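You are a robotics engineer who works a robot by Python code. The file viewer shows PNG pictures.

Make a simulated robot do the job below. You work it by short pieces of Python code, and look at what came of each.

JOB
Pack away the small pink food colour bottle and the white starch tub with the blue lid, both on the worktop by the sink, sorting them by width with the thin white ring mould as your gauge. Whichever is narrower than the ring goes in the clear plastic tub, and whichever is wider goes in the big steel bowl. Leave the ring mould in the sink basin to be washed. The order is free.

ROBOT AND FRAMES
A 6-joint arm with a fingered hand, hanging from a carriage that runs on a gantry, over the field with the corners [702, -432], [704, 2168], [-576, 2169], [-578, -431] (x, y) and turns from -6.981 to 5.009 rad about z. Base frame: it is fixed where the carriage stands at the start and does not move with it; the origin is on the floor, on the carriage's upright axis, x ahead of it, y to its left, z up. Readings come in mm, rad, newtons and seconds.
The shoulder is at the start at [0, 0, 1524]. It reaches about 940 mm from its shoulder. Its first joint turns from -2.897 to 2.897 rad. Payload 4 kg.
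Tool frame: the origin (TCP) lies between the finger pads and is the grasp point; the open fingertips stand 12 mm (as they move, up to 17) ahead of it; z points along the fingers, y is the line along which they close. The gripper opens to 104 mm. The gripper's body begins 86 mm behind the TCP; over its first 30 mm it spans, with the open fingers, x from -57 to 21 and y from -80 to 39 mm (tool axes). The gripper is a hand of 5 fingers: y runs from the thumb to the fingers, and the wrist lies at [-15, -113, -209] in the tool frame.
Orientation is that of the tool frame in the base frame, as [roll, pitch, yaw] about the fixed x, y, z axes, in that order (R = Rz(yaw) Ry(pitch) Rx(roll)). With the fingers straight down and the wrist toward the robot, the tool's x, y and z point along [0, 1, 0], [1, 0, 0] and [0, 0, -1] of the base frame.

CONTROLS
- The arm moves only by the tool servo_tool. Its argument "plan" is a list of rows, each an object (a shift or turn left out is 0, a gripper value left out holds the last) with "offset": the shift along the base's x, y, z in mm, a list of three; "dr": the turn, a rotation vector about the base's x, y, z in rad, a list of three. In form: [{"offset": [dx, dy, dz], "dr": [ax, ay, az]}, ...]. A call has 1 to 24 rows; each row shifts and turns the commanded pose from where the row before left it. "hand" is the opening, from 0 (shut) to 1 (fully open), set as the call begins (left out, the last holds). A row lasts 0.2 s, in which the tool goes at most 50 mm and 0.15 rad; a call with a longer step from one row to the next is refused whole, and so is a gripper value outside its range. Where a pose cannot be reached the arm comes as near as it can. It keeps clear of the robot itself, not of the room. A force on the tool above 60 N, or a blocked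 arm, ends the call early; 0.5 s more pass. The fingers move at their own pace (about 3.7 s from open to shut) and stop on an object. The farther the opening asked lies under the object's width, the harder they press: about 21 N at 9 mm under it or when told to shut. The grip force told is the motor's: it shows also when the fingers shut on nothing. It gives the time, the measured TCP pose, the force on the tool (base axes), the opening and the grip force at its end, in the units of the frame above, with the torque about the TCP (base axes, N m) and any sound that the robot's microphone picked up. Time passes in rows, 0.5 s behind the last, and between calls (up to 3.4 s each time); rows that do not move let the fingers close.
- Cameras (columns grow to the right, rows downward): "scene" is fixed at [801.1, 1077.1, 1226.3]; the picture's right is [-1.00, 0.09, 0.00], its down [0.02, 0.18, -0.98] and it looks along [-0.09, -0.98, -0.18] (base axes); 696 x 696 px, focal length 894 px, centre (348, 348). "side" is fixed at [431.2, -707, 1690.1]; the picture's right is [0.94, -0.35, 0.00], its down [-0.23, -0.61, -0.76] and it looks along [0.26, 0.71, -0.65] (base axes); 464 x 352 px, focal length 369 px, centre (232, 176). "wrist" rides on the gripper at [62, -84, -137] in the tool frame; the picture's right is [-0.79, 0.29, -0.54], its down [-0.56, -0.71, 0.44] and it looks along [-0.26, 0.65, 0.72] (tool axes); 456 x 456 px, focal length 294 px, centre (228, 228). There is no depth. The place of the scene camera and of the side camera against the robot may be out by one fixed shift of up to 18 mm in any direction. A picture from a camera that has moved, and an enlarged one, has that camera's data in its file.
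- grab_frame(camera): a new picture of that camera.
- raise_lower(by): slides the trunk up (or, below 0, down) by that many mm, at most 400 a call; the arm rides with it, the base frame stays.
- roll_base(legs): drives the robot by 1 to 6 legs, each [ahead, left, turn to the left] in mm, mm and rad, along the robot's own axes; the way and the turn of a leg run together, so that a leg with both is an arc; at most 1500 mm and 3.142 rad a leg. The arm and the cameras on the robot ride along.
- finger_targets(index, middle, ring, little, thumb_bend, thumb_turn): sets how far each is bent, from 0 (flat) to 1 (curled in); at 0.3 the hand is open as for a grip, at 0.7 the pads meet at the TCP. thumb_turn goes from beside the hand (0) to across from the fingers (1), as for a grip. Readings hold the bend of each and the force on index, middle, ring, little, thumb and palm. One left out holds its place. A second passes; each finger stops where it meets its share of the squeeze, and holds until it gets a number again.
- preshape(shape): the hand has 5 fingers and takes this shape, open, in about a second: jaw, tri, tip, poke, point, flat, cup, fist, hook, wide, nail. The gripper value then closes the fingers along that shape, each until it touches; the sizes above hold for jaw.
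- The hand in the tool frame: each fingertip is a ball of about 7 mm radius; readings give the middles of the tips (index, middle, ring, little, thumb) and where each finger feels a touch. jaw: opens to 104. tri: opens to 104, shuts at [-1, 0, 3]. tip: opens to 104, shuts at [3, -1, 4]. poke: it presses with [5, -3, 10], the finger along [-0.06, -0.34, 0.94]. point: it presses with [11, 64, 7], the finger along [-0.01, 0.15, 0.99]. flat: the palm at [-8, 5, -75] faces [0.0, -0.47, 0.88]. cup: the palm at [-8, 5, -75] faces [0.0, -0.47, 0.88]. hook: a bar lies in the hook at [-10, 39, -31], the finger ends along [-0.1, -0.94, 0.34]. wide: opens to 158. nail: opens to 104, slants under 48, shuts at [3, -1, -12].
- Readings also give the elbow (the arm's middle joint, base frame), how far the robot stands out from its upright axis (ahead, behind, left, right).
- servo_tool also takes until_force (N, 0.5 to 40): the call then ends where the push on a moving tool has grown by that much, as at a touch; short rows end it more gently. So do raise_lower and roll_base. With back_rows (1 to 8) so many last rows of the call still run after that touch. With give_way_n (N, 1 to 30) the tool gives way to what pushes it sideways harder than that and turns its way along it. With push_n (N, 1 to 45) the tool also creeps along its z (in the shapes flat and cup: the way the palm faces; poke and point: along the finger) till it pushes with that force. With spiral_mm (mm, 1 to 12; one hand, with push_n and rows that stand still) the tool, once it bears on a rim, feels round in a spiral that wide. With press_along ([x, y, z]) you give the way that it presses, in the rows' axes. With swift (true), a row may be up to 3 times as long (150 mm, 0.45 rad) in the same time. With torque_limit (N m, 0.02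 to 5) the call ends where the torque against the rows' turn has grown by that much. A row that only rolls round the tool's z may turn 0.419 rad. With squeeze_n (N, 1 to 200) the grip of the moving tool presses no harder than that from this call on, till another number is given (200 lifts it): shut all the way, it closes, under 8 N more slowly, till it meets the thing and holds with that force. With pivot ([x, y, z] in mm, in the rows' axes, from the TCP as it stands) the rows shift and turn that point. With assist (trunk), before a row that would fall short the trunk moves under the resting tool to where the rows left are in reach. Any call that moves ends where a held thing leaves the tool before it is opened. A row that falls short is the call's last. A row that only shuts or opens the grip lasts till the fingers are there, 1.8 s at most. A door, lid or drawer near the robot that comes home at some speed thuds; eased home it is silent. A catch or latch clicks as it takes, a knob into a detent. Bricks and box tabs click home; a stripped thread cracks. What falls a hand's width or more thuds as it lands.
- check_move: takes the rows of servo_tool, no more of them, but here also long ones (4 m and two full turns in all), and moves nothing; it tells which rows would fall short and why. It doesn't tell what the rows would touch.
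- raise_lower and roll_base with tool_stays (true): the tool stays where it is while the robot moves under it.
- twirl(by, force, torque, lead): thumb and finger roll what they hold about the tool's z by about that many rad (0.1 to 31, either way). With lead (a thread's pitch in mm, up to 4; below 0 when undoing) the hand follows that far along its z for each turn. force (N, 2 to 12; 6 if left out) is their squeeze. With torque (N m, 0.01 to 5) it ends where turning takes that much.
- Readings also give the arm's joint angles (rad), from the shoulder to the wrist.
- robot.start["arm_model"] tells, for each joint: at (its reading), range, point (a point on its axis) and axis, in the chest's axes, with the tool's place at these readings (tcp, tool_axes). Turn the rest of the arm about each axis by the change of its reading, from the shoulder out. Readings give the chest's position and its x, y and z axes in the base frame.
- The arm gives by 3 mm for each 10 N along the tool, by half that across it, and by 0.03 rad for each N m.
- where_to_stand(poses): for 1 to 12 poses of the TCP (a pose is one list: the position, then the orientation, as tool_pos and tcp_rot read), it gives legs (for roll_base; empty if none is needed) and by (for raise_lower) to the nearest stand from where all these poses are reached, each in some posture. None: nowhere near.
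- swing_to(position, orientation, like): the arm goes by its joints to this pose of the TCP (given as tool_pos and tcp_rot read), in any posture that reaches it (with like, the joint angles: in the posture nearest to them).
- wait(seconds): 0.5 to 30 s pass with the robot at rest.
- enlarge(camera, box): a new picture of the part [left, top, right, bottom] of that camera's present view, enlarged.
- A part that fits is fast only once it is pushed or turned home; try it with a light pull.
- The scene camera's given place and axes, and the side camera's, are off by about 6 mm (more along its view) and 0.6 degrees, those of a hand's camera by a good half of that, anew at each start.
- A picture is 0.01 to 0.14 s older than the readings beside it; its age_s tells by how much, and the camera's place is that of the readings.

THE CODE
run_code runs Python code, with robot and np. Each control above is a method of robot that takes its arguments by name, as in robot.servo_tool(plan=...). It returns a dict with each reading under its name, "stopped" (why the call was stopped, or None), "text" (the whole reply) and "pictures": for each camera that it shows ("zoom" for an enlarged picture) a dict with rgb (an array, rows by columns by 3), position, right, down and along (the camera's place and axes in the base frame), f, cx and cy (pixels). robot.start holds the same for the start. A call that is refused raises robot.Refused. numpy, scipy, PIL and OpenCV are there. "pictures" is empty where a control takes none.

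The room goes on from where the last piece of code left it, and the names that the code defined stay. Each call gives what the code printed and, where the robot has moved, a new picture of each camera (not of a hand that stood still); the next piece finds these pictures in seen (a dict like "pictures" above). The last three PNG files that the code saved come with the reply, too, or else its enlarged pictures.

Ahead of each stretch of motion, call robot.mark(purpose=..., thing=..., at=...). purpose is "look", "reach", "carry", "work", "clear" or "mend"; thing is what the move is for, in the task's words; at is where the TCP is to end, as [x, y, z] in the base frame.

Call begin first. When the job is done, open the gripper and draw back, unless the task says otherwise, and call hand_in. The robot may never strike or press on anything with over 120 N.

Request:
begin()

```text
The code runs in /workdir/runs/start0.
clock: 0.0
tool_pos: [521.9, 381.5, 1297.3]
tcp_rot: [-3.141, 0.001, 1.57]
wrist_force: [0.1, 0.0, 0.6]
moment: [0.0, 0.0, 0.0]
gripper_width: 103.6
grasp_force: 0.0
shape: jaw
bend: [0.3, 0.3, 0.3, 0.3, 0.3, 0.98]
finger forces: [0.0, 0.1, 0.0, 0.1, 0.1, 0.0]
fingertips: [[11.7, 57.9, 2.9], [-9.2, 59.1, 4.1], [-30.7, 59.1, 0.4], [-54.8, 55.4, -18.2], [0.0, -58.7, 1.1]]
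joint angles: [-0.614, 0.901, 0.0, 1.487, -0.953, -2.011, 1.419]
elbow: [259.5, 186.6, 1320.1]
trunk travel left (down, up): [-554.0, 44.0]
robot x, y, heading: [-3.2, 0.5, 0.005]
stands out: [598.0, 100.0, 460.0, 99.0]
chest position: [-1.2, -0.1, 1523.4]
chest axes: [[1.0, 0.0, 0.0], [0.0, 1.0, 0.0], [0.0, 0.0, 1.0]]
at 0 s; pictures: scene, wrist, side
```

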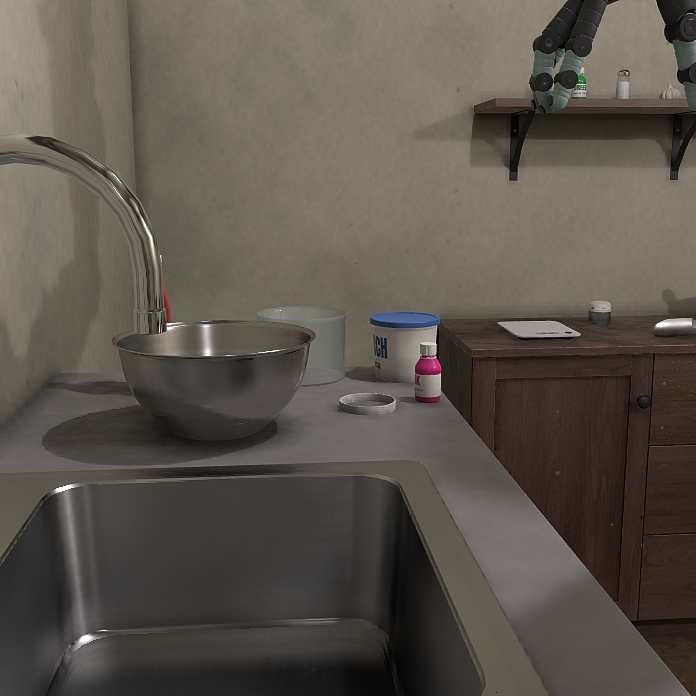

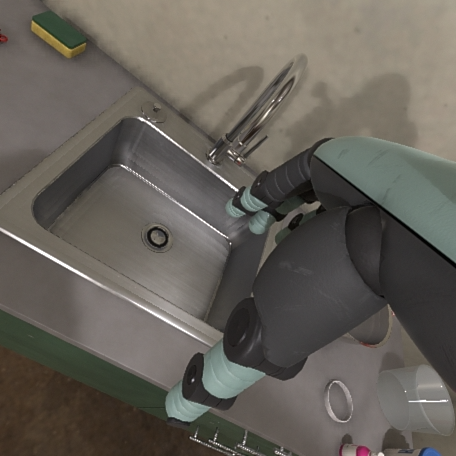

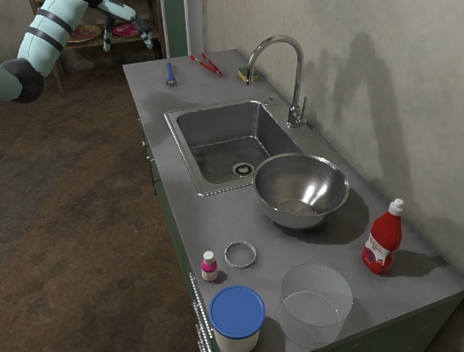

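```python
import json
from PIL import Image
print({k:(v if k not in('pictures','text') else None) for k,v in robot.start.items()})
P0=robot.start['pictures']
for c,p in P0.items(): print(c,{k:v for k,v in p.items() if k!='rgb'})
z1=robot.enlarge(camera='scene',box=[320,290,460,430])['pictures']['zoom']
z2=robot.enlarge(camera='side',box=[180,225,300,352])['pictures']['zoom']
z3=robot.enlarge(camera='wrist',box=[310,340,456,456])['pictures']['zoom']
for z in (z1,z2,z3): print(z['rgb'].shape,{k:v for k,v in z.items() if k!='rgb'})
```

```text
{'stopped': None, 'text': None, 'clock': 0.0, 'tool_pos': [521.9, 381.5, 1297.3], 'tcp_rot': [-3.141, 0.001, 1.57], 'wrist_force': [0.1, 0.0, 0.6], 'moment': [0.0, 0.0, 0.0], 'gripper_width': 103.6, 'grasp_force': 0.0, 'shape': 'jaw', 'bend': [0.3, 0.3, 0.3, 0.3, 0.3, 0.98], 'finger forces': [0.0, 0.1, 0.0, 0.1, 0.1, 0.0], 'fingertips': [[11.7, 57.9, 2.9], [-9.2, 59.1, 4.1], [-30.7, 59.1, 0.4], [-54.8, 55.4, -18.2], [0.0, -58.7, 1.1]], 'joint angles': [-0.614, 0.901, 0.0, 1.487, -0.953, -2.011, 1.419], 'elbow': [259.5, 186.6, 1320.1], 'trunk travel left (down, up)': [-554.0, 44.0], 'robot x, y, heading': [-3.2, 0.5, 0.005], 'stands out': [598.0, 100.0, 460.0, 99.0], 'chest position': [-1.2, -0.1, 1523.4], 'chest axes': [[1.0, 0.0, 0.0], [0.0, 1.0, 0.0], [0.0, 0.0, 1.0]], 'pictures': None, 'arm_model': {'at': [-0.61453, 0.90146, 0.0, 1.48667, -0.95365, -2.0101, 1.41913], 'range': [[-2.86234, 2.86234], [-1.15192, 2.16421], [0.0, 0.0], [0.03491, 2.56563], [-1.46608, 1.46608], [-2.00713, 2.00713], [-3.00197, 3.00197]], 'point': [[0.0, 0.0, 102.8], [0.0, 0.0, 0.0], [72.3, 51.0, -70.0], [259.9, 183.4, -203.8], [419.7, 296.2, -50.1], [408.3, 366.1, -17.1], [450.4, 366.1, -73.0]], 'axis': [[0.0, 0.0, -1.0], [0.5766, -0.8171, 0.0], [0.0, 0.0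, 0.0], [0.5766, -0.8171, 0.0], [0.5959, 0.4205, -0.6842], [0.7896, -0.1511, 0.5948], [0.6017, 0.0001, -0.7987]], 'slides': [False, False, False, False, False, False, False], 'tcp': [521.7, 381.1, -226.4], 'tool_axes': [[0.0, 1.0, 0.0001], [1.0, 0.0, -0.0001], [-0.0001, 0.0001, -1.0]]}}
scene {'position': array([ 801.1, 1077.1, 1226.3]), 'right': array([-0.9962,  0.0867,  0.    ]), 'down': array([ 0.0159,  0.1832, -0.9829]), 'along': array([-0.0852, -0.9792, -0.1839]), 'f': 894.0, 'cx': 348.0, 'cy': 348.0, 'age_s': 0.045}
wrist {'position': array([ 438.2,  441.7, 1435.9]), 'right': array([ 0.2888, -0.789 ,  0.5423]), 'down': array([-0.7053, -0.5584, -0.4369]), 'along': array([ 0.6475, -0.2563, -0.7176]), 'f': 293.7, 'cx': 228.0, 'cy': 228.0, 'age_s': 0.022}
side {'position': array([ 431.2, -707. , 1690.1]), 'right': array([ 0.9383, -0.3458,  0.    ]), 'down': array([-0.2263, -0.6142, -0.756 ]), 'along': array([ 0.2614,  0.7093, -0.6546]), 'f': 368.6, 'cx': 232.0, 'cy': 176.0, 'age_s': 0.046}
(696, 696, 3) {'position': array([ 801.1, 1077.1, 1226.3]), 'right': array([-0.9962,  0.0867,  0.    ]), 'down': array([ 0.0159,  0.1832, -0.9829]), 'along': array([-0.0852, -0.9792, -0.1839]), 'f': 4444.3, 'cx': 139.2, 'cy': 288.3, 'age_s': 0.045}
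(352, 464, 3) {'position': array([ 431.2, -707. , 1690.1]), 'right': array([ 0.9383, -0.3458,  0.    ]), 'down': array([-0.2263, -0.6142, -0.756 ]), 'along': array([ 0.2614,  0.7093, -0.6546]), 'f': 1021.6, 'cx': 209.8, 'cy': -135.8, 'age_s': 0.046}
(456, 456, 3) {'position': array([ 438.2,  441.7, 1435.9]), 'right': array([ 0.2888, -0.789 ,  0.5423]), 'down': array([-0.7053, -0.5584, -0.4369]), 'along': array([ 0.6475, -0.2563, -0.7176]), 'f': 917.3, 'cx': -256.1, 'cy': -256.1, 'age_s': 0.022}
at 0 s; pictures: 002_zoom.png, 003_zoom.png, 004_zoom.png
```

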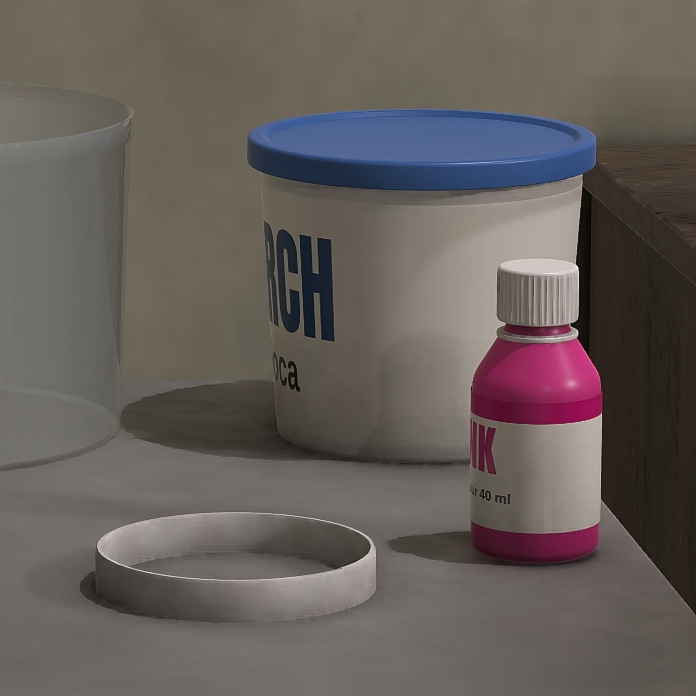

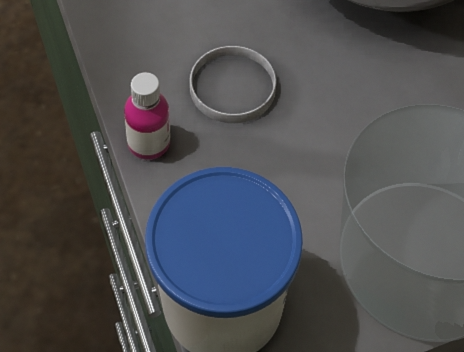

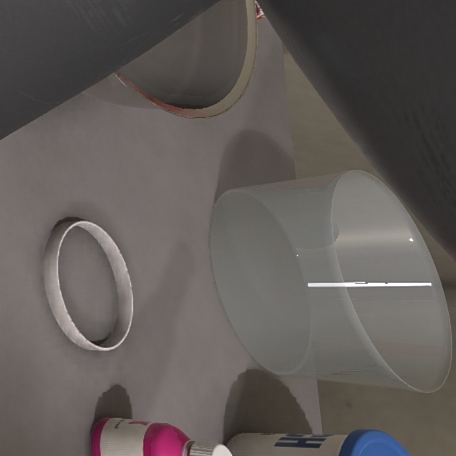

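```python
def ray(p,u,v):
    d=p['along']+p['right']*(u-p['cx'])/p['f']+p['down']*(v-p['cy'])/p['f']
    return np.array(p['position']),d/np.linalg.norm(d)
def tri(*obs):
    A=np.zeros((3,3));b=np.zeros(3)
    rs=[ray(*o) for o in obs]
    for o,d in rs:
        M=np.eye(3)-np.outer(d,d);A+=M;b+=M@o
    X=np.linalg.solve(A,b)
    return X.round(1),[round(float(np.linalg.norm(np.cross(X-o,d))),1) for o,d in rs]
def onz(p,u,v,z):
    o,d=ray(p,u,v);return o+d*(z-o[2])/d[2]
def proj(p,X):
    X=np.atleast_2d(X)-p['position'];w=X@p['along']
    return np.stack([p['cx']+p['f']*(X@p['right'])/w,p['cy']+p['f']*(X@p['down'])/w],-1)
print('cap top',tri((z1,538,266),(z2,145,83)))
print('ring top',tri((z1,236,545),(z2,233,80)),tri((z1,236,545),(z2,233,80),(z3,95,285)))
print('lid top',tri((z1,422,136),(z2,224,237)))
z4=robot.enlarge(camera='scene',box=[100,250,360,510])['pictures']['zoom']
z5=robot.enlarge(camera='side',box=[230,130,420,352])['pictures']['zoom']
z6=robot.enlarge(camera='side',box=[150,20,340,210])['pictures']['zoom']
```

```text
cap top (array([ 567.4, -194.9,  991.8]), [5.1, 5.1])
ring top (array([ 659.8, -163.8,  916.2]), [5.3, 5.3]) (array([ 663.4, -160.4,  915.8]), [3.0, 8.6, 6.4])
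lid top (array([ 577.7, -354.5, 1006.1]), [5.5, 5.5])
at 0 s; pictures: 005_zoom.png, 006_zoom.png, 007_zoom.png
```

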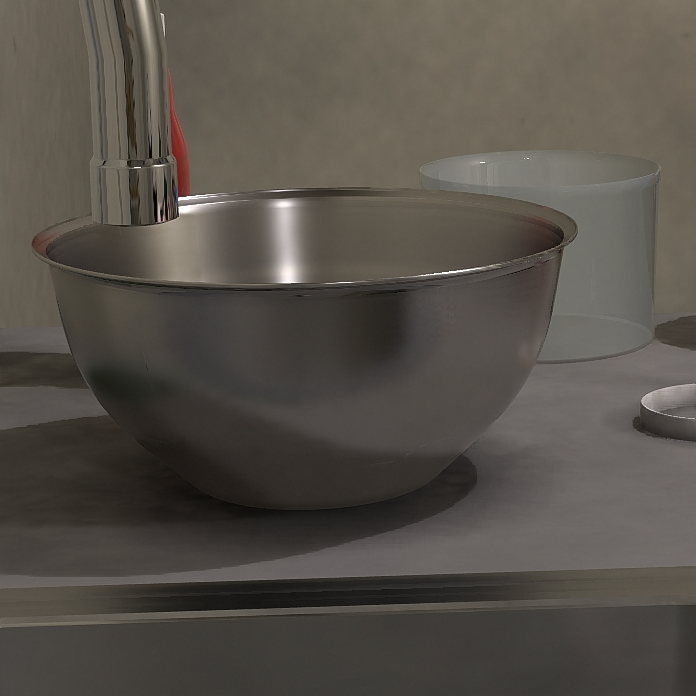

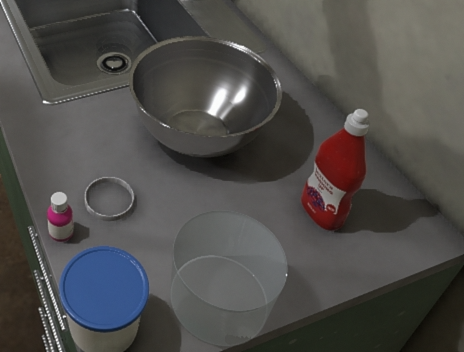

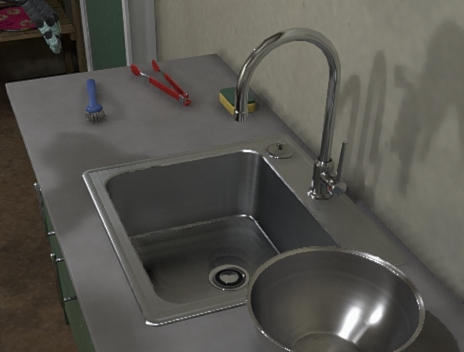

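```python
def Z(c,b): return robot.enlarge(camera=c,box=b)['pictures']['zoom']
def save(p,name,s=2):
    im=Image.fromarray(p['rgb'] if isinstance(p,dict) else p); im=im.resize((int(im.width*s),int(im.height*s)),Image.LANCZOS); im.save(name)
z7=Z('wrist',[0,70,280,350]); save(z7,'a.png')
z8=Z('side',[190,228,267,286]); save(z8,'b.png')
z9=Z('side',[200,240,360,352]); save(z9,'c.png')
```

```text
at 0 s; pictures: a.png, b.png, c.png
```

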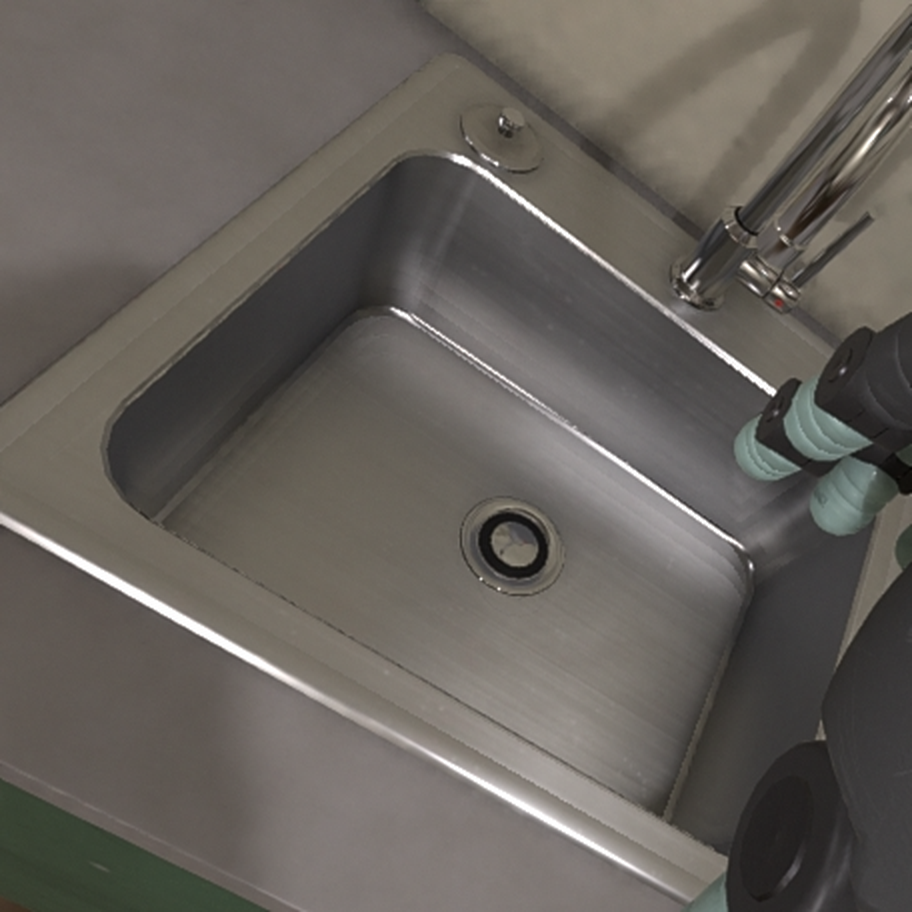

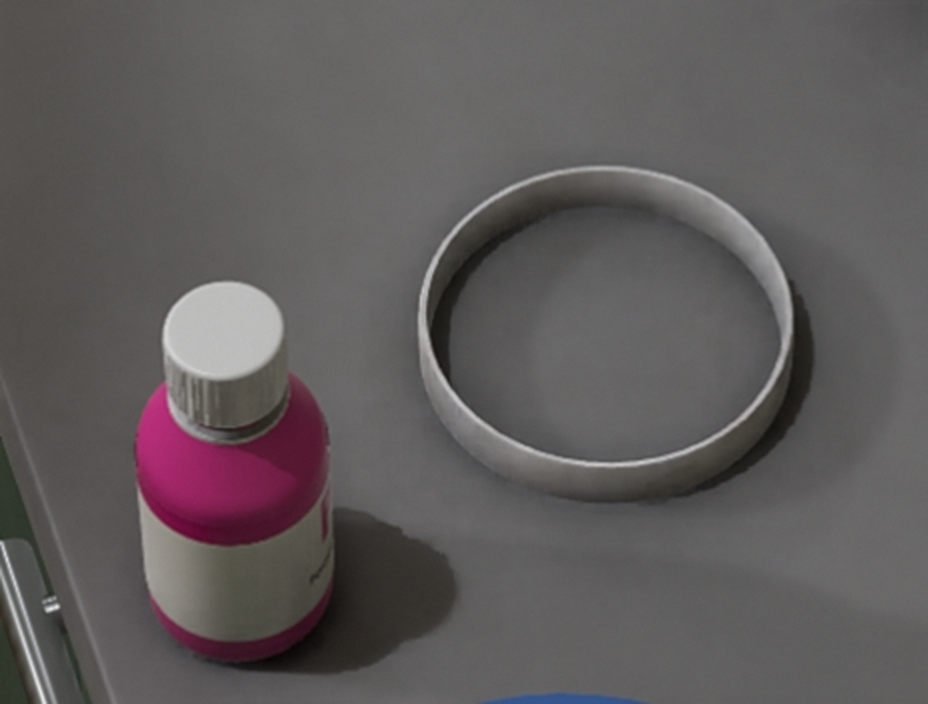

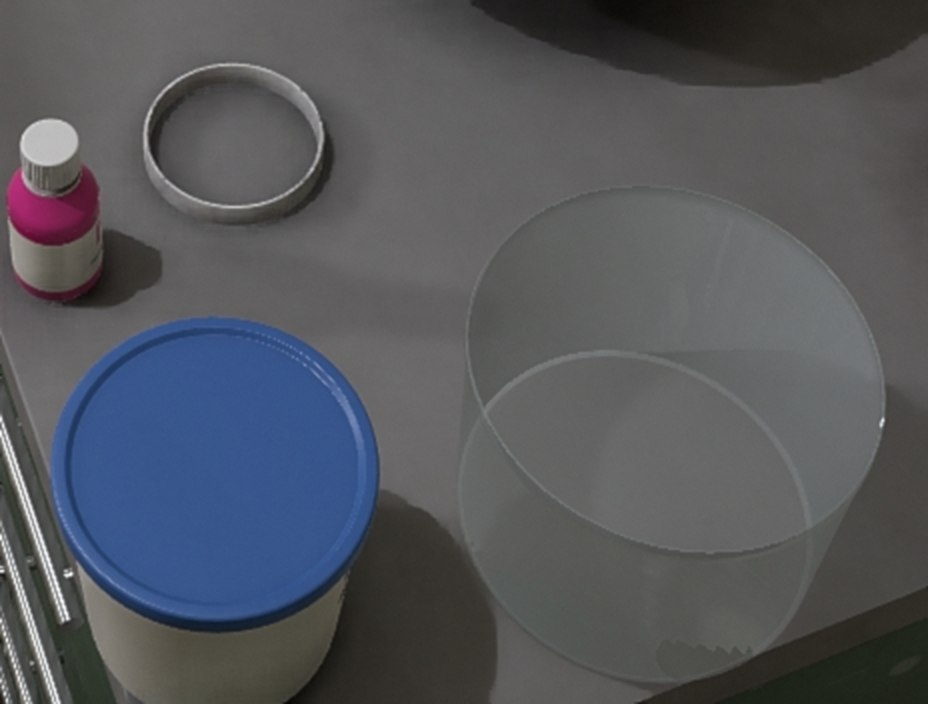

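```python
from scipy.optimize import least_squares
from scipy.spatial.transform import Rotation as Rot
import cv2
h=lambda L:[(a/2,b/2) for a,b in L]
circ={ # name: init (x,y,z,r), list of (cam, pic, pts)
'ring':([662,-162,916,40],[('scene',z1,[(96,547),(376,545),(236,512),(236,579)]),('side',z8,h([(420,322),(793,315),(606,165),(615,467)])),('wrist',z3,[(79,221),(57,265),(133,300),(107,350)])]),
'cap':([567,-195,991,12],[('scene',z1,[(497,267),(579,267),(538,259),(538,275)]),('side',z8,h([(163,333),(285,330),(225,281),(224,381)]))]),
'lid':([577,-354,1006,57],[('scene',z1,[(247,138),(597,138),(422,109),(422,165)]),('side',z9,h([(53,470),(378,462),(213,317),(218,620)]))]),
'tubtop':([740,-340,1010,75],[('scene',z4,[(419,171),(661,168),(540,150),(540,186)]),('side',z9,h([(467,335),(885,400),(640,185),(712,553),(540,487),(800,242)])),('wrist',z3,[(352,170),(333,215),(452,345),(430,392)])]),
'tubbot':([740,-340,903,70],[('scene',z4,[(655,337),(550,363)]),('side',z9,h([(459,495),(812,540),(608,349),(662,684)])),('wrist',z3,[(210,225),(290,375)])]),
'bowl':([870,-20,1020,125],[('scene',z4,[(32,246),(578,229),(300,188),(300,289)]),('side',z5,[(129,82),(283,92),(195,36),(215,137)]),('wrist',z3,[(200,118),(256,20),(140,98)])]),
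}
pts={'drain':([830,390,720],[('side',z6,(229,277)),('wrist',z7,(514/2,544/2))]),
'plug':([1030,560,920],[('side',z6,(280,144)),('wrist',z7,(512/2,116/2))]),
'lever':([1030,300,1050],[('side',z6,(345,143)),('wrist',z7,(870/2,215/2))]),
}
def adj(p,d):
    R=Rot.from_rotvec(d[3:6]).as_matrix();q=dict(p)
    q['position']=p['position']+d[:3]
    for k in('right','down','along'):q[k]=R@p[k]
    return q
def camd(x):
    s=np.r_[x[18:21],0,0,0]
    return {'scene':x[0:6]+s,'side':x[6:12]+s,'wrist':x[12:18]}
th=np.linspace(0,2*np.pi,721)
def cpts(c): return np.c_[c[0]+c[3]*np.cos(th),c[1]+c[3]*np.sin(th),np.full(len(th),c[2])]
def cres(q,c,ps):
    U=proj(q,cpts(c));out=[]
    sc=np.linalg.norm(np.array(c[:3])-q['position'])/q['f']
    for u in ps:
        i=np.argmin(np.linalg.norm(U[:-1]-u,axis=1));t=U[i+1]-U[i];t/=np.linalg.norm(t)
        d=np.array(u)-U[i];out.append((t[0]*d[1]-t[1]*d[0])*sc/0.7)
    return out
def res(x):
    r=[];D=camd(x)
    for i,(sp,sr) in enumerate([(4,.006),(4,.006),(2.2,.0035)]):
        r+=list(x[6*i:6*i+3]/sp)+list(x[6*i+3:6*i+6]/sr)
    r+=list(x[18:21]/8);k=21
    for n,(c0,obs) in circ.items():
        c=x[k:k+4];k+=4
        for cam,p,ps in obs: r+=cres(adj(p,D[cam]),c,ps)
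    for n,(c0,obs) in pts.items():
        c=x[k:k+3];k+=3
        for cam,p,u in obs:
            q=adj(p,D[cam]);r+=list((proj(q,c)[0]-u)*np.linalg.norm(c-q['position'])/q['f']/2)
    return np.array(r)
x0=np.r_[np.zeros(21),np.concatenate([v[0] for v in circ.values()]),np.concatenate([v[0] for v in pts.values()])]
xs=np.r_[[1,1,1,.002,.002,.002]*3,np.ones(len(x0)-18)]
s=least_squares(res,x0,x_scale=xs,loss='soft_l1',diff_step=None)
np.set_printoptions(suppress=True,precision=3,linewidth=150)
print(s.cost);D=camd(s.x);print(D);k=21
for n in circ: print(n,s.x[k:k+4].round(1));k+=4
for n in pts: print(n,s.x[k:k+3].round(1));k+=3
print(res(s.x).round(1))
```

```text
17.778039031021347
{'scene': array([ 1.276,  9.683, 18.269,  0.006, -0.002, -0.004]), 'side': array([ 4.98 ,  8.16 , 13.635,  0.004, -0.002,  0.001]), 'wrist': array([-0.194, -0.441, -0.547, -0.004,  0.005, -0.002])}
ring [ 661.8 -148.8  928.8   40.2]
cap [ 569.2 -179.9 1002.6   11.9]
lid [ 579.7 -339.  1016.6   56.7]
tubtop [ 746.3 -361.7 1023.7   73.5]
tubbot [ 745.7 -361.8  917.9   68.6]
bowl [ 869.9  -58.3 1039.5  129.8]
drain [878.8 369.9 746.5]
plug [1075.8  560.1  940.2]
lever [1083.2  305.3 1069.3]
[-0.4  0.4  0.9  1.  -0.4 -0.7  0.6  0.  -0.2  0.7 -0.3  0.1 -0.1 -0.2 -0.2 -1.1  1.4 -0.6  0.3  1.   1.8  0.7 -0.1 -0.2 -0.6  0.3 -0.4 -0.3 -0.1
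  0.3 -0.4 -0.4  0.3  0.6 -0.2  0.3  0.1  0.2 -0.5 -0.1  0.   0.8  1.   0.6  0.3 -0.6 -0.5 -0.3 -0.2  0.7  0.3  0.3 -0.6 -0.  -0.4 -0.1  0.   0.4
 -0.3  0.6 -1.2 -0.7 -0.1  0.9  1.1 -2.3 -0.2  0.8  0.1 -0.4  0.1 -1.2 -0.1  2.3  1.1 -0.5  1.7  0.1 -0.9 -0.2 -0.1  2.   0.  -0.  -0.   0.   0.5
 -1.2 -0.4  1.   0.1 -0.1 -0.1  0.1]
at 0 s; pictures: none, as the robot has not moved
```

```python
A=lambda p,c: adj(p,D[c])
zt=916
for n,u in [('rim far-left',(430,152)),('rim near-left',(108,470)),('rim near mid',(400,672)),('rim near right',(700,840)),('rim far',(650,293)),('rim right',(850,620)),('rim left',(270,275))]:
    print(n,onz(A(z7,'wrist'),u[0]/2,u[1]/2,zt+3).round())
for n,u in [('floor far',(570,425)),('floor left',(260,410)),('floor right',(710,700))]:
    print(n,onz(A(z7,'wrist'),u[0]/2,u[1]/2,750).round())
print('spout',tri((A(z4,'scene'),135,218),(A(z6,'side'),241,120)))
print('soap top',tri((A(z4,'scene'),150,14),(A(z5,'side'),361,113)))
print('bottle front bottom',onz(A(z1,'scene'),536,565,zt),'starch front bottom',onz(A(z1,'scene'),422,464,zt),'ring fb',onz(A(z1,'scene'),236,620,zt),'bowl fb',onz(A(z4,'scene'),312,510,zt))
M=robot.start['arm_model']
def fk(q):
    R=np.eye(3);t=np.zeros(3);J=[]
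    for i in range(7):
        a=np.array(M['axis'][i]);p=np.array(M['point'][i]);J.append(R@p+t)
        if np.linalg.norm(a)<.5: continue
        Ri=Rot.from_rotvec(a/np.linalg.norm(a)*(q[i]-M['at'][i])).as_matrix()
        t=t+R@(p-Ri@p);R=R@Ri
    return R@np.array(M['tcp'])+t,R@np.array(M['tool_axes']).T,np.array(J)
rg=np.array(M['range']);ix=[0,1,3,4,5,6]
def ik(p,R,q0):
    def f(y):
        q=np.zeros(7);q[ix]=y;pp,RR,_=fk(q)
        return np.r_[pp-p,200*Rot.from_matrix(RR@R.T).as_rotvec()]
    s=least_squares(f,np.clip(np.array(q0)[ix],rg[ix,0]+1e-4,rg[ix,1]-1e-4),bounds=(rg[ix,0],rg[ix,1]))
    q=np.zeros(7);q[ix]=s.x;return q,np.linalg.norm(s.fun)
def Rd(a): return Rot.from_euler('xyz',[np.pi,0,np.pi/2+a]).as_matrix()
keys={'bottle':[569,-180,995],'tub up':[746,-362,1140],'tub':[746,-362,998],'starch':[580,-339,995],'bowl up':[870,-58,1160],'bowl':[870,-58,1000],'ring':[662,-149,930],'sink up':[830,330,1050],'sink':[830,330,765]}
print(robot.where_to_stand(poses=[v+[np.pi,0,np.pi/2] for v in keys.values()])['text'])
za=Z('scene',[520,0,696,176]); zb=Z('side',[248,146,356,234]); save(za,'a.png',1); save(zb,'b.png'); zc=Z('side',[0,0,170,128]); save(zc,'c.png')
```

```text
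rim far-left [1013.  588.  919.]
rim near-left [674. 582. 919.]
rim near mid [660. 404. 919.]
rim near right [664. 201. 919.]
rim far [1036.  399.  919.]
rim right [875. 141. 919.]
rim left [835. 599. 919.]
floor far [1018.  383.  750.]
floor left [854. 585. 750.]
floor right [852. 156. 750.]
spout (array([ 894.9,  368.2, 1120.6]), [1.6, 1.6])
soap top (array([ 973.3, -284.5, 1131.4]), [7.2, 7.2])
bottle front bottom [ 571.286 -166.111  916.   ] starch front bottom [ 584.761 -298.048  916.   ] ring fb [ 666.047 -113.628  916.   ] bowl fb [869.457  -9.277 916.   ]
legs: None
by: None
at 0 s; pictures: scene, wrist, side, a.png, b.png, c.png
```

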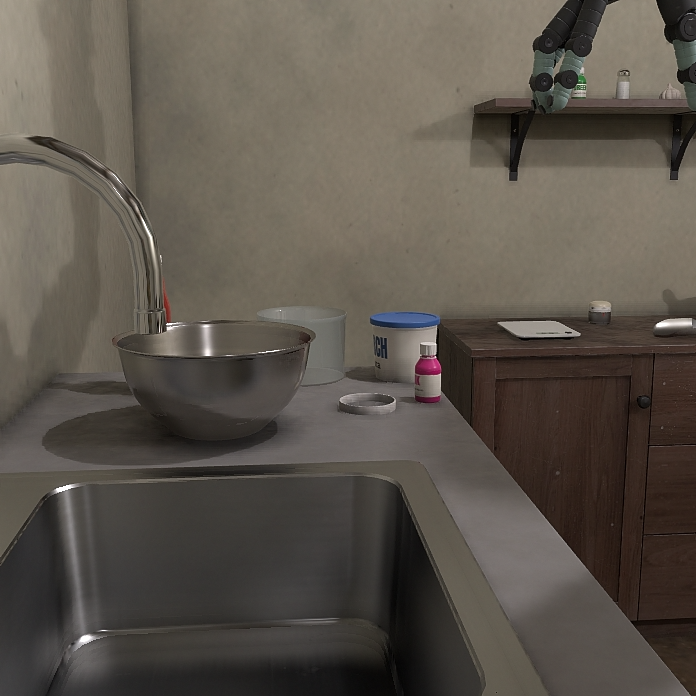

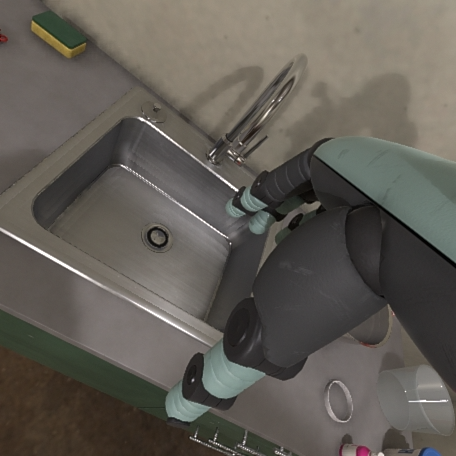

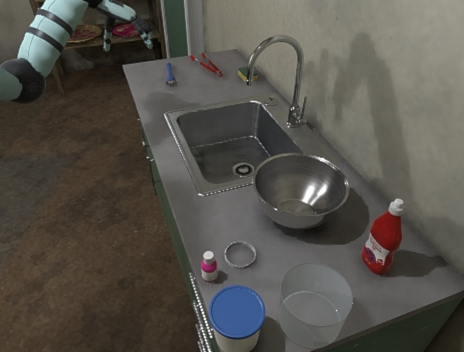

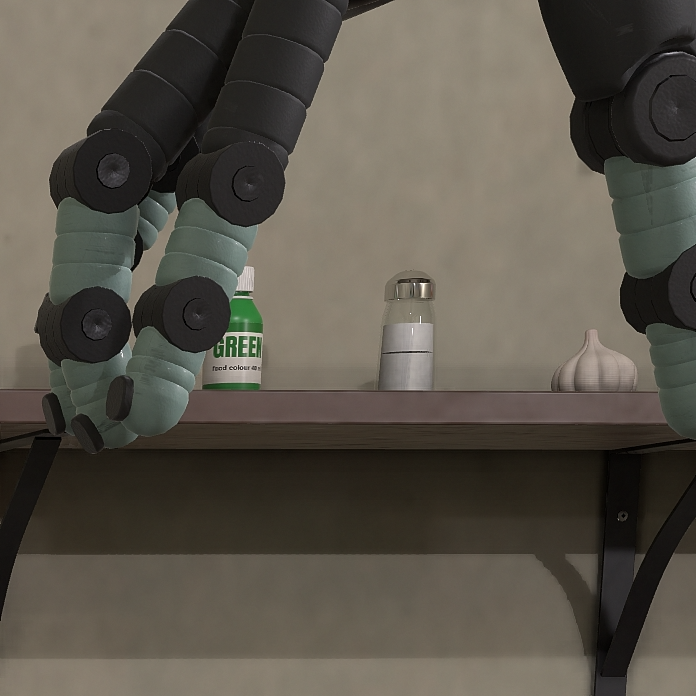

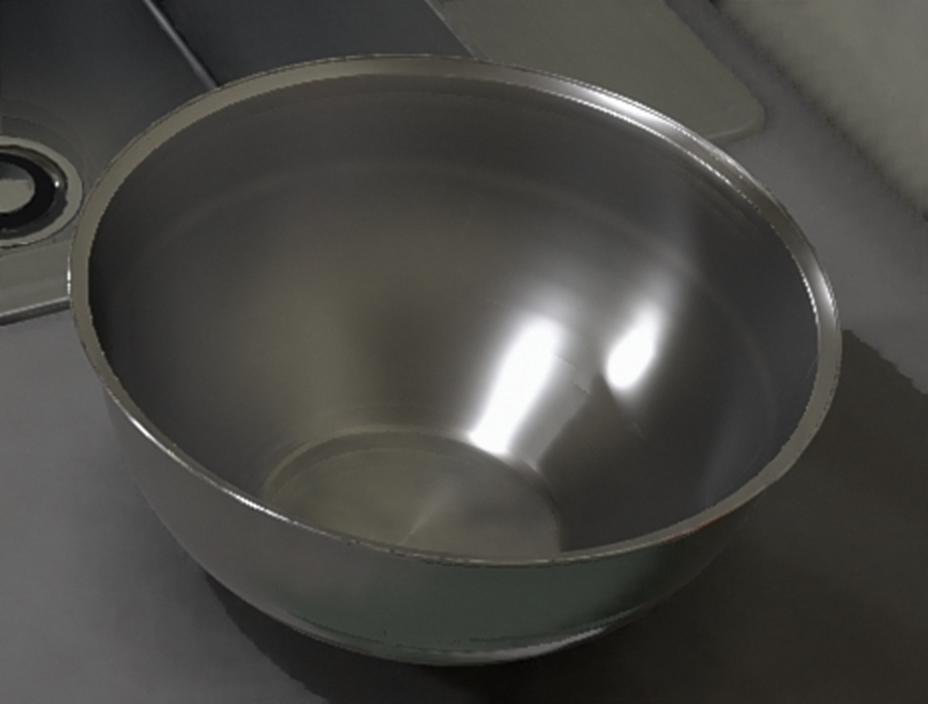

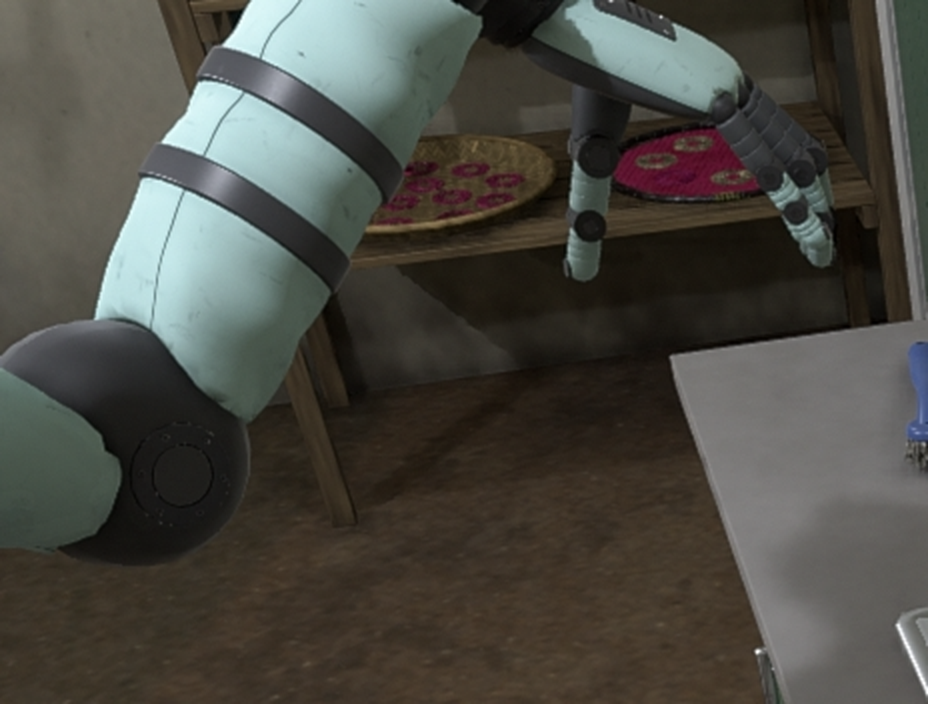

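```python
def RT(r): return Rot.from_euler('xyz',r['tcp_rot']).as_matrix(),np.array(r['tool_pos'])
def tips(r):
    R,t=RT(r);return np.array(r['fingertips'])@R.T+t
T0=tips(robot.start)
def ov(p,cam,sets,name,s=2):
    im=np.array(Image.fromarray(p['rgb']).resize((int(p['rgb'].shape[1]*s),int(p['rgb'].shape[0]*s)),Image.LANCZOS));q=A(p,cam)
    for S in sets:
        S=np.atleast_2d(S);U=proj(q,S)*s
        if len(S)>20: 
            for u in U[::12]: cv2.circle(im,(int(round(u[0])),int(round(u[1]))),1,(0,255,0),-1)
        else:
            for u,X in zip(U,S): cv2.circle(im,(int(u[0]),int(u[1])),max(1,int(7*s*q['f']/abs((X-q['position'])@q['along']))),(255,0,0),1)
    Image.fromarray(im).save(name)
ov(za,'scene',[T0],'a.png',1);ov(zc,'side',[T0],'b.png')
q0=np.array(robot.start['joint angles'])
for base in ([200,-100,1524],[250,-200,1524],[300,-200,1524],[250,-200,1450],[300,0,1524],[300,-100,1480]):
    print(base)
    for n,v in keys.items():
        q,e=ik(np.array(v)-base,Rd(0),[0,.9,0,1,0,-1,0])
        print('  ',n,q[ix].round(2),round(e,1),(fk(q)[2][3]+base).round())
```

```text
[200, -100, 1524]
   bottle [ 0.6  -0.15  2.05 -1.02 -1.16  0.48] 0.0 [ 184.  -89. 1147.]
   tub up [ 0.4   0.71  1.43  1.47 -1.77 -1.81] 20.7 [ 451. -206. 1262.]
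   tub [ 0.68  0.48  1.21 -0.8  -1.01  0.14] 0.0 [ 362. -230. 1208.]
   starch [ 0.97  0.18  1.71 -1.42 -1.04  0.53] 0.0 [ 258. -185. 1161.]
   bowl up [-0.11  0.66  1.41  0.42 -1.41 -0.33] 0.0 [ 459.  -72. 1250.]
   bowl [-0.06  0.56  1.08  0.06 -0.99 -0.01] 0.0 [ 431.  -87. 1226.]
   ring [ 0.24 -0.02  1.68 -0.28 -1.01  0.04] 0.0 [ 230. -107. 1147.]
   sink up [-0.73  1.1   0.18  0.5  -0.65  0.29] 14.3 [ 463.  134. 1387.]
   sink [-0.65  0.73  0.21  0.24 -0.22  0.47] 147.3 [ 422.   70. 1270.]
[250, -200, 1524]
   bottle [-0.06 -0.42  2.22  0.09 -1.16 -0.03] 0.0 [ 132. -207. 1165.]
   tub up [ 0.27  0.39  1.9   1.06 -1.76 -1.27] 0.0 [ 421. -247. 1191.]
   tub [ 0.57  0.23  1.61 -0.86 -1.13  0.34] 0.0 [ 352. -266. 1166.]
   starch [ 0.91 -0.09  2.03 -1.47 -1.07  0.65] 0.1 [ 252. -203. 1146.]
   bowl up [-0.39  0.71  1.42  1.34 -1.33 -1.02] 0.0 [ 502.  -96. 1263.]
   bowl [-0.3   0.46  1.25  0.37 -1.05 -0.08] 0.0 [ 442. -141. 1204.]
   ring [-0.17 -0.16  1.83  0.19 -1.02 -0.03] 0.0 [ 226. -204. 1147.]
   sink up [-0.87  1.1   0.17  0.52 -0.63  0.4 ] 38.2 [ 477.   70. 1388.]
   sink [-0.8   0.75  0.21  0.27 -0.25  0.58] 167.8 [ 447.    4. 1275.]
[300, -200, 1524]
   bottle [-0.09 -0.57  2.31  0.12 -1.09 -0.03] 0.0 [ 131. -216. 1187.]
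   tub up [ 0.32  0.27  2.08  0.91 -1.82 -1.16] 0.0 [ 428. -243. 1171.]
   tub [ 0.67  0.14  1.74 -1.07 -1.13  0.46] 0.0 [ 370. -255. 1157.]
   starch [ 1.07 -0.23  2.14 -1.47 -1.02  0.5 ] 11.2 [ 277. -157. 1149.]
   bowl up [-0.12  0.54  1.71 -1.1  -1.65  1.2 ] 0.0 [ 525. -172. 1222.]
   bowl [-0.35  0.33  1.45  0.49 -1.12 -0.16] 0.0 [ 447. -146. 1180.]
   ring [-0.22 -0.29  1.94  0.24 -1.   -0.03] 0.0 [ 229. -216. 1153.]
   sink up [-0.95  1.11  0.15  0.63 -0.68  0.39] 17.9 [ 505.   88. 1390.]
   sink [-0.86  0.73  0.21  0.3  -0.27  0.63] 144.3 [ 482.   12. 1270.]
[250, -200, 1450]
   bottle [ 0.05 -0.36  2.42 -0.2  -1.42  0.16] 0.0 [ 153. -195. 1085.]
   tub up [ 0.33  0.45  2.02  0.61 -1.92 -0.85] 0.0 [ 438. -264. 1129.]
   tub [ 0.62  0.38  1.7  -1.47 -1.21  0.94] 0.4 [ 392. -301. 1115.]
   starch [ 0.88 -0.13  2.26 -1.47 -1.11  0.76] 34.8 [ 242. -191. 1072.]
   bowl up [-0.15  0.7   1.63 -0.68 -1.72  0.79] 0.0 [ 518. -159. 1186.]
   bowl [-0.34  0.51  1.4   0.64 -1.23 -0.34] 0.0 [ 455. -129. 1141.]
   ring [-0.23 -0.13  2.03  0.43 -1.24 -0.23] 0.0 [ 237. -203. 1072.]
   sink up [-0.89  1.22  0.14  0.62 -0.73  0.3 ] 22.7 [ 481.   84. 1357.]
   sink [-0.82  0.82  0.21  0.31 -0.32  0.56] 124.6 [ 456.   20. 1222.]
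[300, 0, 1524]
   bottle [ 1.18 -0.19  2.08 -1.47 -1.    0.41] 21.4 [ 286.   32. 1148.]
   tub up [ 0.69  0.66  1.46  1.47 -1.96 -2.05] 4.3 [ 502. -166. 1251.]
   tub [ 0.99  0.51  1.17 -1.12 -0.98  0.17] 0.0 [ 419. -180. 1214.]
   starch [ 0.9   0.3   1.64  1.47 -2.01 -2.3 ] 30.2 [ 390. -114. 1175.]
   bowl up [ 0.06  0.45  1.81  0.65 -1.63 -0.7 ] 0.0 [ 498.  -11. 1202.]
   bowl [ 0.21  0.28  1.51 -0.31 -1.15  0.11] 0.0 [ 438.  -29. 1174.]
   ring [ 0.79 -0.11  1.79 -0.9  -0.99  0.13] 0.0 [ 296.    4. 1146.]
   sink up [-0.78  0.57  1.24  1.09 -1.07 -0.36] 0.0 [ 467.  165. 1228.]
   sink [-0.66  0.64  0.21  0.31 -0.23  0.47] 54.0 [ 502.  156. 1245.]
[300, -100, 1480]
   bottle [ 0.94 -0.36  2.38 -1.47 -1.08  0.66] 18.8 [ 243.  -22. 1115.]
   tub up [ 0.55  0.46  1.93  0.93 -1.97 -1.34] 0.0 [ 472. -205. 1160.]
   tub [ 0.87  0.38  1.58 -1.45 -1.09  0.67] 0.0 [ 412. -235. 1145.]
   starch [ 0.73  0.06  2.06  1.47 -1.98 -2.08] 2.5 [ 344. -139. 1107.]
   bowl up [-0.04  0.48  1.9  -0.14 -1.73  0.16] 0.0 [ 505.  -93. 1163.]
   bowl [-0.09  0.29  1.65  0.2  -1.28 -0.12] 0.0 [ 442.  -87. 1130.]
   ring [ 0.43 -0.25  2.05 -0.61 -1.12  0.21] 0.0 [ 247.  -76. 1107.]
   sink up [-0.9   0.82  0.91  1.1  -1.01 -0.24] 0.0 [ 486.  136. 1251.]
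   sink [-0.79  0.73  0.21  0.35 -0.31  0.54] 68.2 [ 497.   99. 1226.]
at 0 s; pictures: a.png, b.png
```

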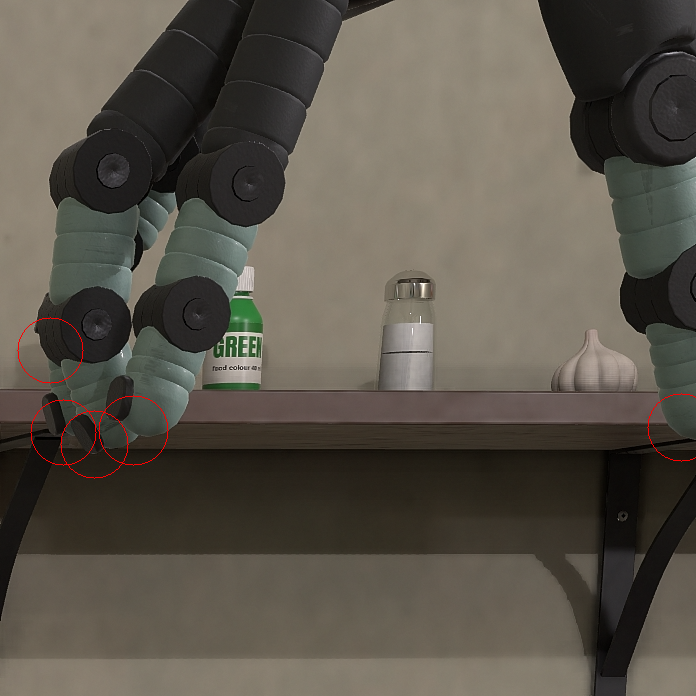

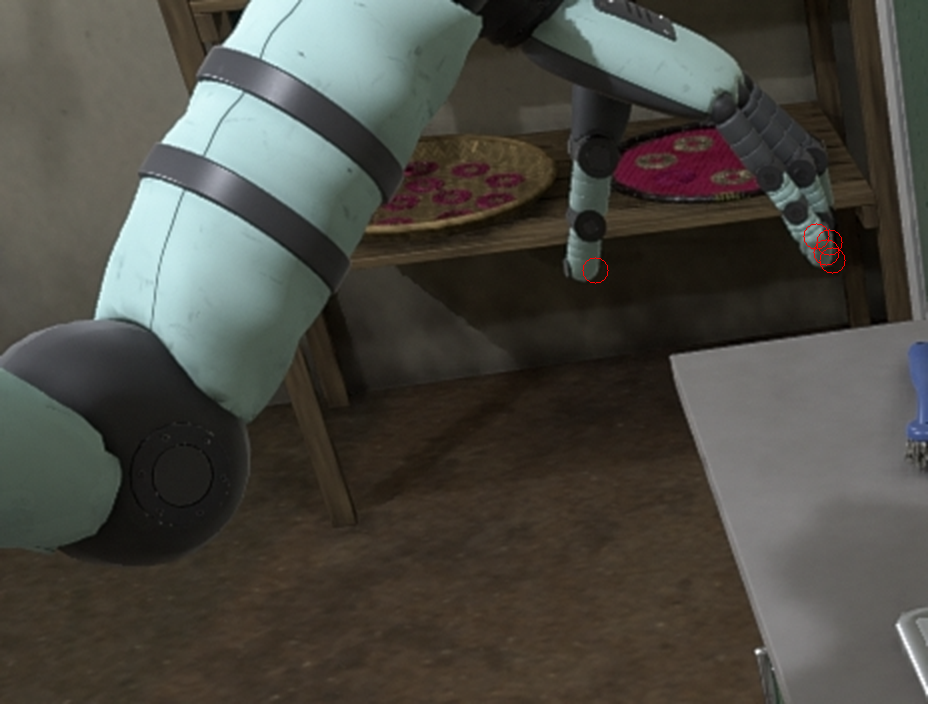

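```python
known=[('scene',za,(158,404),T0[0]),('scene',za,(690,404),T0[4]),('side',zc,(584/2,267/2),T0[4])]
def camd(x):
    s=np.r_[x[18:21],0,0,0]
    return {'scene':x[0:6]+s,'side':x[6:12]+s,'wrist':x[12:18]}
def adj(p,d,local=False):
    d=np.array(d)
    if local:
        B=np.c_[p['right'],p['down'],p['along']];d=np.r_[B@d[:3],B@d[3:]]
    R=Rot.from_rotvec(d[3:6]).as_matrix();q=dict(p)
    q['position']=p['position']+d[:3]
    for k in('right','down','along'):q[k]=R@p[k]
    return q
A=lambda p,c: adj(p,D[c],c=='wrist')
def res(x):
    r=[];D=camd(x)
    for i,(sp,sr) in enumerate([(4,.006),(4,.006),(2.2,.0035)]):
        r+=list(x[6*i:6*i+3]/sp)+list(x[6*i+3:6*i+6]/sr)
    r+=list(x[18:21]/8);k=21
    for n,(c0,obs) in circ.items():
        c=x[k:k+4];k+=4
        for cam,p,ps in obs: r+=cres(adj(p,D[cam],cam=='wrist'),c,ps)
    for n,(c0,obs) in pts.items():
        c=x[k:k+3];k+=3
        for cam,p,u in obs:
            q=adj(p,D[cam],cam=='wrist');r+=list((proj(q,c)[0]-u)*np.linalg.norm(c-q['position'])/q['f']/2)
    for cam,p,u,c in known:
        q=adj(p,D[cam],cam=='wrist');r+=list((proj(q,c)[0]-u)*np.linalg.norm(c-q['position'])/q['f']/1.5)
    return np.array(r)
def fit():
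    global D,C
    x0=np.r_[np.zeros(21),np.concatenate([v[0] for v in circ.values()]),np.concatenate([v[0] for v in pts.values()])]
    xs=np.r_[[1,1,1,.002,.002,.002]*3,np.ones(len(x0)-18)]
    s=least_squares(res,x0,x_scale=xs,loss='soft_l1',f_scale=2)
    D=camd(s.x);print(s.cost,D);k=21;C={}
    for n in circ: C[n]=s.x[k:k+4];print(n,s.x[k:k+4].round(1));k+=4
    for n in pts: C[n]=s.x[k:k+3];print(n,s.x[k:k+3].round(1));k+=3
    print(res(s.x).round(1))
fit()
def jac(q):
    p,R,_=fk(q);Jm=[]
    for i in ix:
        d=np.zeros(7);d[i]=1e-4;p2,R2,_=fk(q+d);Jm.append(np.r_[(p2-p)/300,Rot.from_matrix(R2@R.T).as_rotvec()]/1e-4)
    return np.array(Jm).T
keys={'tub up':[750,-362,1125],'tub':[750,-362,992],'starch':[584,-339,990],'starch up':[620,-300,1120],'mid':[720,-200,1145],'bowl up':[873,-58,1135],'bowl':[873,-58,995],'ring':[666,-149,925],'sink up':[820,290,1000],'sink':[820,290,760]}
for base in ([230,130,1524],[260,140,1524],[280,170,1524]):
    print(base)
    for n,v in keys.items():
        d=np.array(v)-base;a=np.arctan2(d[1],d[0])-15/np.hypot(d[0],d[1])
        q,e=ik(d,Rd(a),[-a,.5,0,1,0,-1,0])
        print('  ',n,round(a,2),q[ix].round(2),round(e,1),round(np.linalg.det(jac(q)),2))
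for z in (1130,1060,990):
    d=np.array([573,-182,z])-[-1.2,0,1523.4];a=np.arctan2(d[1],d[0])-15/np.hypot(d[0],d[1])
    q,e=ik(d,Rd(a),[-a,.5,0,1,0,-1,0]);print(z,a,q.round(2),e,round(np.linalg.det(jac(q)),2))
    if z==1060: q1=q
print(np.linalg.det(jac(q0)))
for t in np.linspace(0,1,6): print(fk(q0+(q1-q0)*t)[0]+[0,0,1523.4])
```

```text
23.862685317815593 {'scene': array([ 5.251, 10.446, 13.563,  0.005, -0.003, -0.005]), 'side': array([ 8.271,  7.17 ,  9.783,  0.005, -0.   , -0.001]), 'wrist': array([-0.832,  0.174,  2.664, -0.005, -0.   , -0.001])}
ring [ 664.9 -148.8  924.5   40.2]
cap [ 572.3 -179.6  998.3   12. ]
lid [ 582.6 -339.1 1012.3   56.7]
tubtop [ 749.3 -362.2 1019.5   73.6]
tubbot [ 748.7 -362.2  913.4   68.5]
bowl [ 873.4  -59.  1035.4  130. ]
drain [883.3 371.5 741.4]
plug [1082.3  562.7  934.9]
lever [1088.6  305.8 1065.1]
[-0.2  0.6  0.8  0.9 -0.5 -0.8  0.6 -0.2 -0.2  0.9 -0.  -0.1 -0.4  0.1  1.2 -1.3 -0.1 -0.3  0.8  1.   1.3  0.8 -0.4 -0.3 -0.4  0.2 -0.4 -0.1 -0.3
  0.1 -0.5 -0.4  0.6  0.5 -0.2  0.3  0.1  0.1 -0.5 -0.1  0.   0.8  0.9  0.7  0.3 -0.6 -0.5 -0.3 -0.2  0.7  0.3  0.3 -0.6  0.1 -0.6 -0.2  0.1  0.5
 -0.6  1.  -1.5 -0.8 -0.1  0.9  0.8 -1.8 -0.5  1.   0.3 -0.3  0.1 -1.4 -0.1  2.1  1.5 -0.8  1.6  0.2 -1.  -0.4 -0.   1.9  0.  -0.  -0.   0.   0.7
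 -1.4 -0.6  1.3  0.2 -0.4 -0.2  0.4 -1.1  0.4  1.1  0.1  0.4 -0.2]
[230, 130, 1524]
   tub up -0.78 [ 0.78  0.74  1.13  0.   -1.23 -0.  ] 0.0 -0.56
   tub -0.78 [ 0.78  0.75  0.7   0.   -0.81 -0.  ] 0.0 -0.79
   starch -0.95 [ 0.95  0.3   1.45  0.   -1.11 -0.  ] 0.0 -0.71
   starch up -0.86 [ 0.98  0.43  1.71 -0.83 -1.47  0.72] 0.0 -0.07
   mid -0.62 [ 0.62  0.43  1.76 -0.   -1.54  0.  ] 0.0 0.15
   bowl up -0.31 [ 0.31  0.62  1.4   0.   -1.37 -0.  ] 0.0 -0.27
   bowl -0.31 [ 0.31  0.56  1.07  0.   -0.98 -0.  ] 0.0 -0.91
   ring -0.6 [ 0.6   0.11  1.51  0.   -0.98 -0.  ] 0.0 -0.79
   sink up 0.24 [-0.24  0.37  1.38  0.   -1.11 -0.  ] 0.0 -0.74
   sink 0.24 [-0.25  0.62  0.21  0.01 -0.15  0.  ] 40.0 0.0
[260, 140, 1524]
   tub up -0.82 [ 0.82  0.7   1.22  0.   -1.27 -0.  ] 0.0 -0.49
   tub -0.82 [ 0.82  0.68  0.83  0.   -0.87 -0.  ] 0.0 -0.88
   starch -1.0 [ 1.    0.28  1.49  0.   -1.12 -0.  ] 0.0 -0.68
   starch up -0.91 [ 0.91  0.35  1.8  -0.   -1.5   0.  ] 0.0 0.08
   mid -0.66 [ 0.66  0.39  1.83 -0.   -1.57  0.  ] 0.0 0.21
   bowl up -0.34 [ 0.34  0.55  1.52  0.   -1.42 -0.  ] 0.0 -0.14
   bowl -0.34 [ 0.34  0.47  1.21  0.   -1.03 -0.  ] 0.0 -0.86
   ring -0.65 [ 0.65  0.06  1.58  0.   -0.99 -0.  ] 0.0 -0.73
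   sink up 0.24 [-0.24  0.29  1.51  0.   -1.15 -0.  ] 0.0 -0.63
   sink 0.24 [-0.24  0.59  0.21  0.01 -0.14  0.  ] 20.0 -0.0
[280, 170, 1524]
   tub up -0.87 [ 0.87  0.72  1.17  0.   -1.25 -0.  ] 0.0 -0.53
   tub -0.87 [ 0.87  0.72  0.76  0.   -0.84 -0.  ] 0.0 -0.83
   starch -1.06 [ 1.06  0.32  1.43  0.   -1.1  -0.  ] 0.0 -0.72
   starch up -0.97 [ 1.1   0.43  1.71 -0.84 -1.47  0.74] 0.0 -0.07
   mid -0.73 [ 0.73  0.39  1.82 -0.   -1.56  0.  ] 0.0 0.2
   bowl up -0.39 [ 0.39  0.53  1.56  0.   -1.44 -0.  ] 0.0 -0.1
   bowl -0.39 [ 0.39  0.44  1.25  0.   -1.05 -0.  ] 0.0 -0.83
   ring -0.72 [ 0.72  0.06  1.57  0.   -0.99 -0.  ] 0.0 -0.74
   sink up 0.19 [-0.19  0.21  1.61  0.   -1.18 -0.  ] 0.0 -0.55
   sink 0.19 [-0.19  0.57  0.21  0.   -0.13  0.  ] 3.7 -0.0
1130 -0.3318477017344851 [ 0.42  0.47  0.    1.67 -0.55 -1.47  0.48] 4.0243113351476395e-13 -0.04
1060 -0.3318477017344851 [ 0.33  0.38  0.    1.56  0.   -1.29 -0.  ] 1.655971961893077e-13 -0.39
990 -0.3318477017344851 [ 0.33  0.35  0.    1.39  0.   -1.09 -0.  ] 2.823781193115652e-12 -0.75
0.8834096066679832
[ 521.79   380.577 1296.789]
[ 567.107  293.081 1241.178]
[ 602.065  192.974 1191.917]
[ 620.977   78.436 1146.352]
[ 614.948  -48.924 1102.612]
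[ 574.2 -182.  1060. ]
at 0 s; pictures: none, as the robot has not moved
```

```python
def show(r):
    for k in ('stopped','clock','tool_pos','tcp_rot','wrist_force','moment','gripper_width','grasp_force','finger forces','fingertips','joint angles','robot x, y, heading','chest position'):
        print(k,r.get(k))
    for k in r:
        if k not in robot.start: print(k,r[k])
robot.mark(purpose='reach',thing='pink food colour bottle',at=[572,-180,992])
r=robot.preshape(shape='tri')
r=robot.swing_to(position=[572,-180,1060],orientation=[np.pi,0,np.pi/2-0.33],like=q1.tolist())
show(r)
y1=Z('scene',[350,250,510,410]);ov(y1,'scene',[tips(r),cpts(C['cap'])],'a.png',1)
y2=Z('side',[150,190,280,290]);ov(y2,'side',[tips(r),cpts(C['cap'])],'b.png')
w1=robot.grab_frame(camera='wrist')['pictures']['wrist'];ov(w1,'wrist',[tips(r)]+[cpts(C[n]) for n in circ],'c.png')
r1=r
```

```text
stopped None
clock 3.9
tool_pos [573.0, -180.7, 1061.2]
tcp_rot [-3.138, -0.001, 1.242]
wrist_force [0.3, 1.0, -0.2]
moment [0.01, 0.01, -0.02]
gripper_width 103.8
grasp_force 0.1
finger forces [0.0, 0.0, 0.1, 0.1, 0.1, 0.0]
fingertips [[11.7, 57.9, 2.9], [-9.2, 59.1, 4.1], [-26.1, -7.9, -54.7], [-42.4, -10.4, -62.5], [0.3, -60.1, 1.7]]
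joint angles [0.333, 0.372, 0.0, 1.573, -0.01, -1.302, 0.007]
robot x, y, heading [-3.2, 0.5, 0.005]
chest position [-1.2, 0.0, 1523.1]
at 4 s; pictures: scene, wrist, side, a.png, b.png, c.png
```

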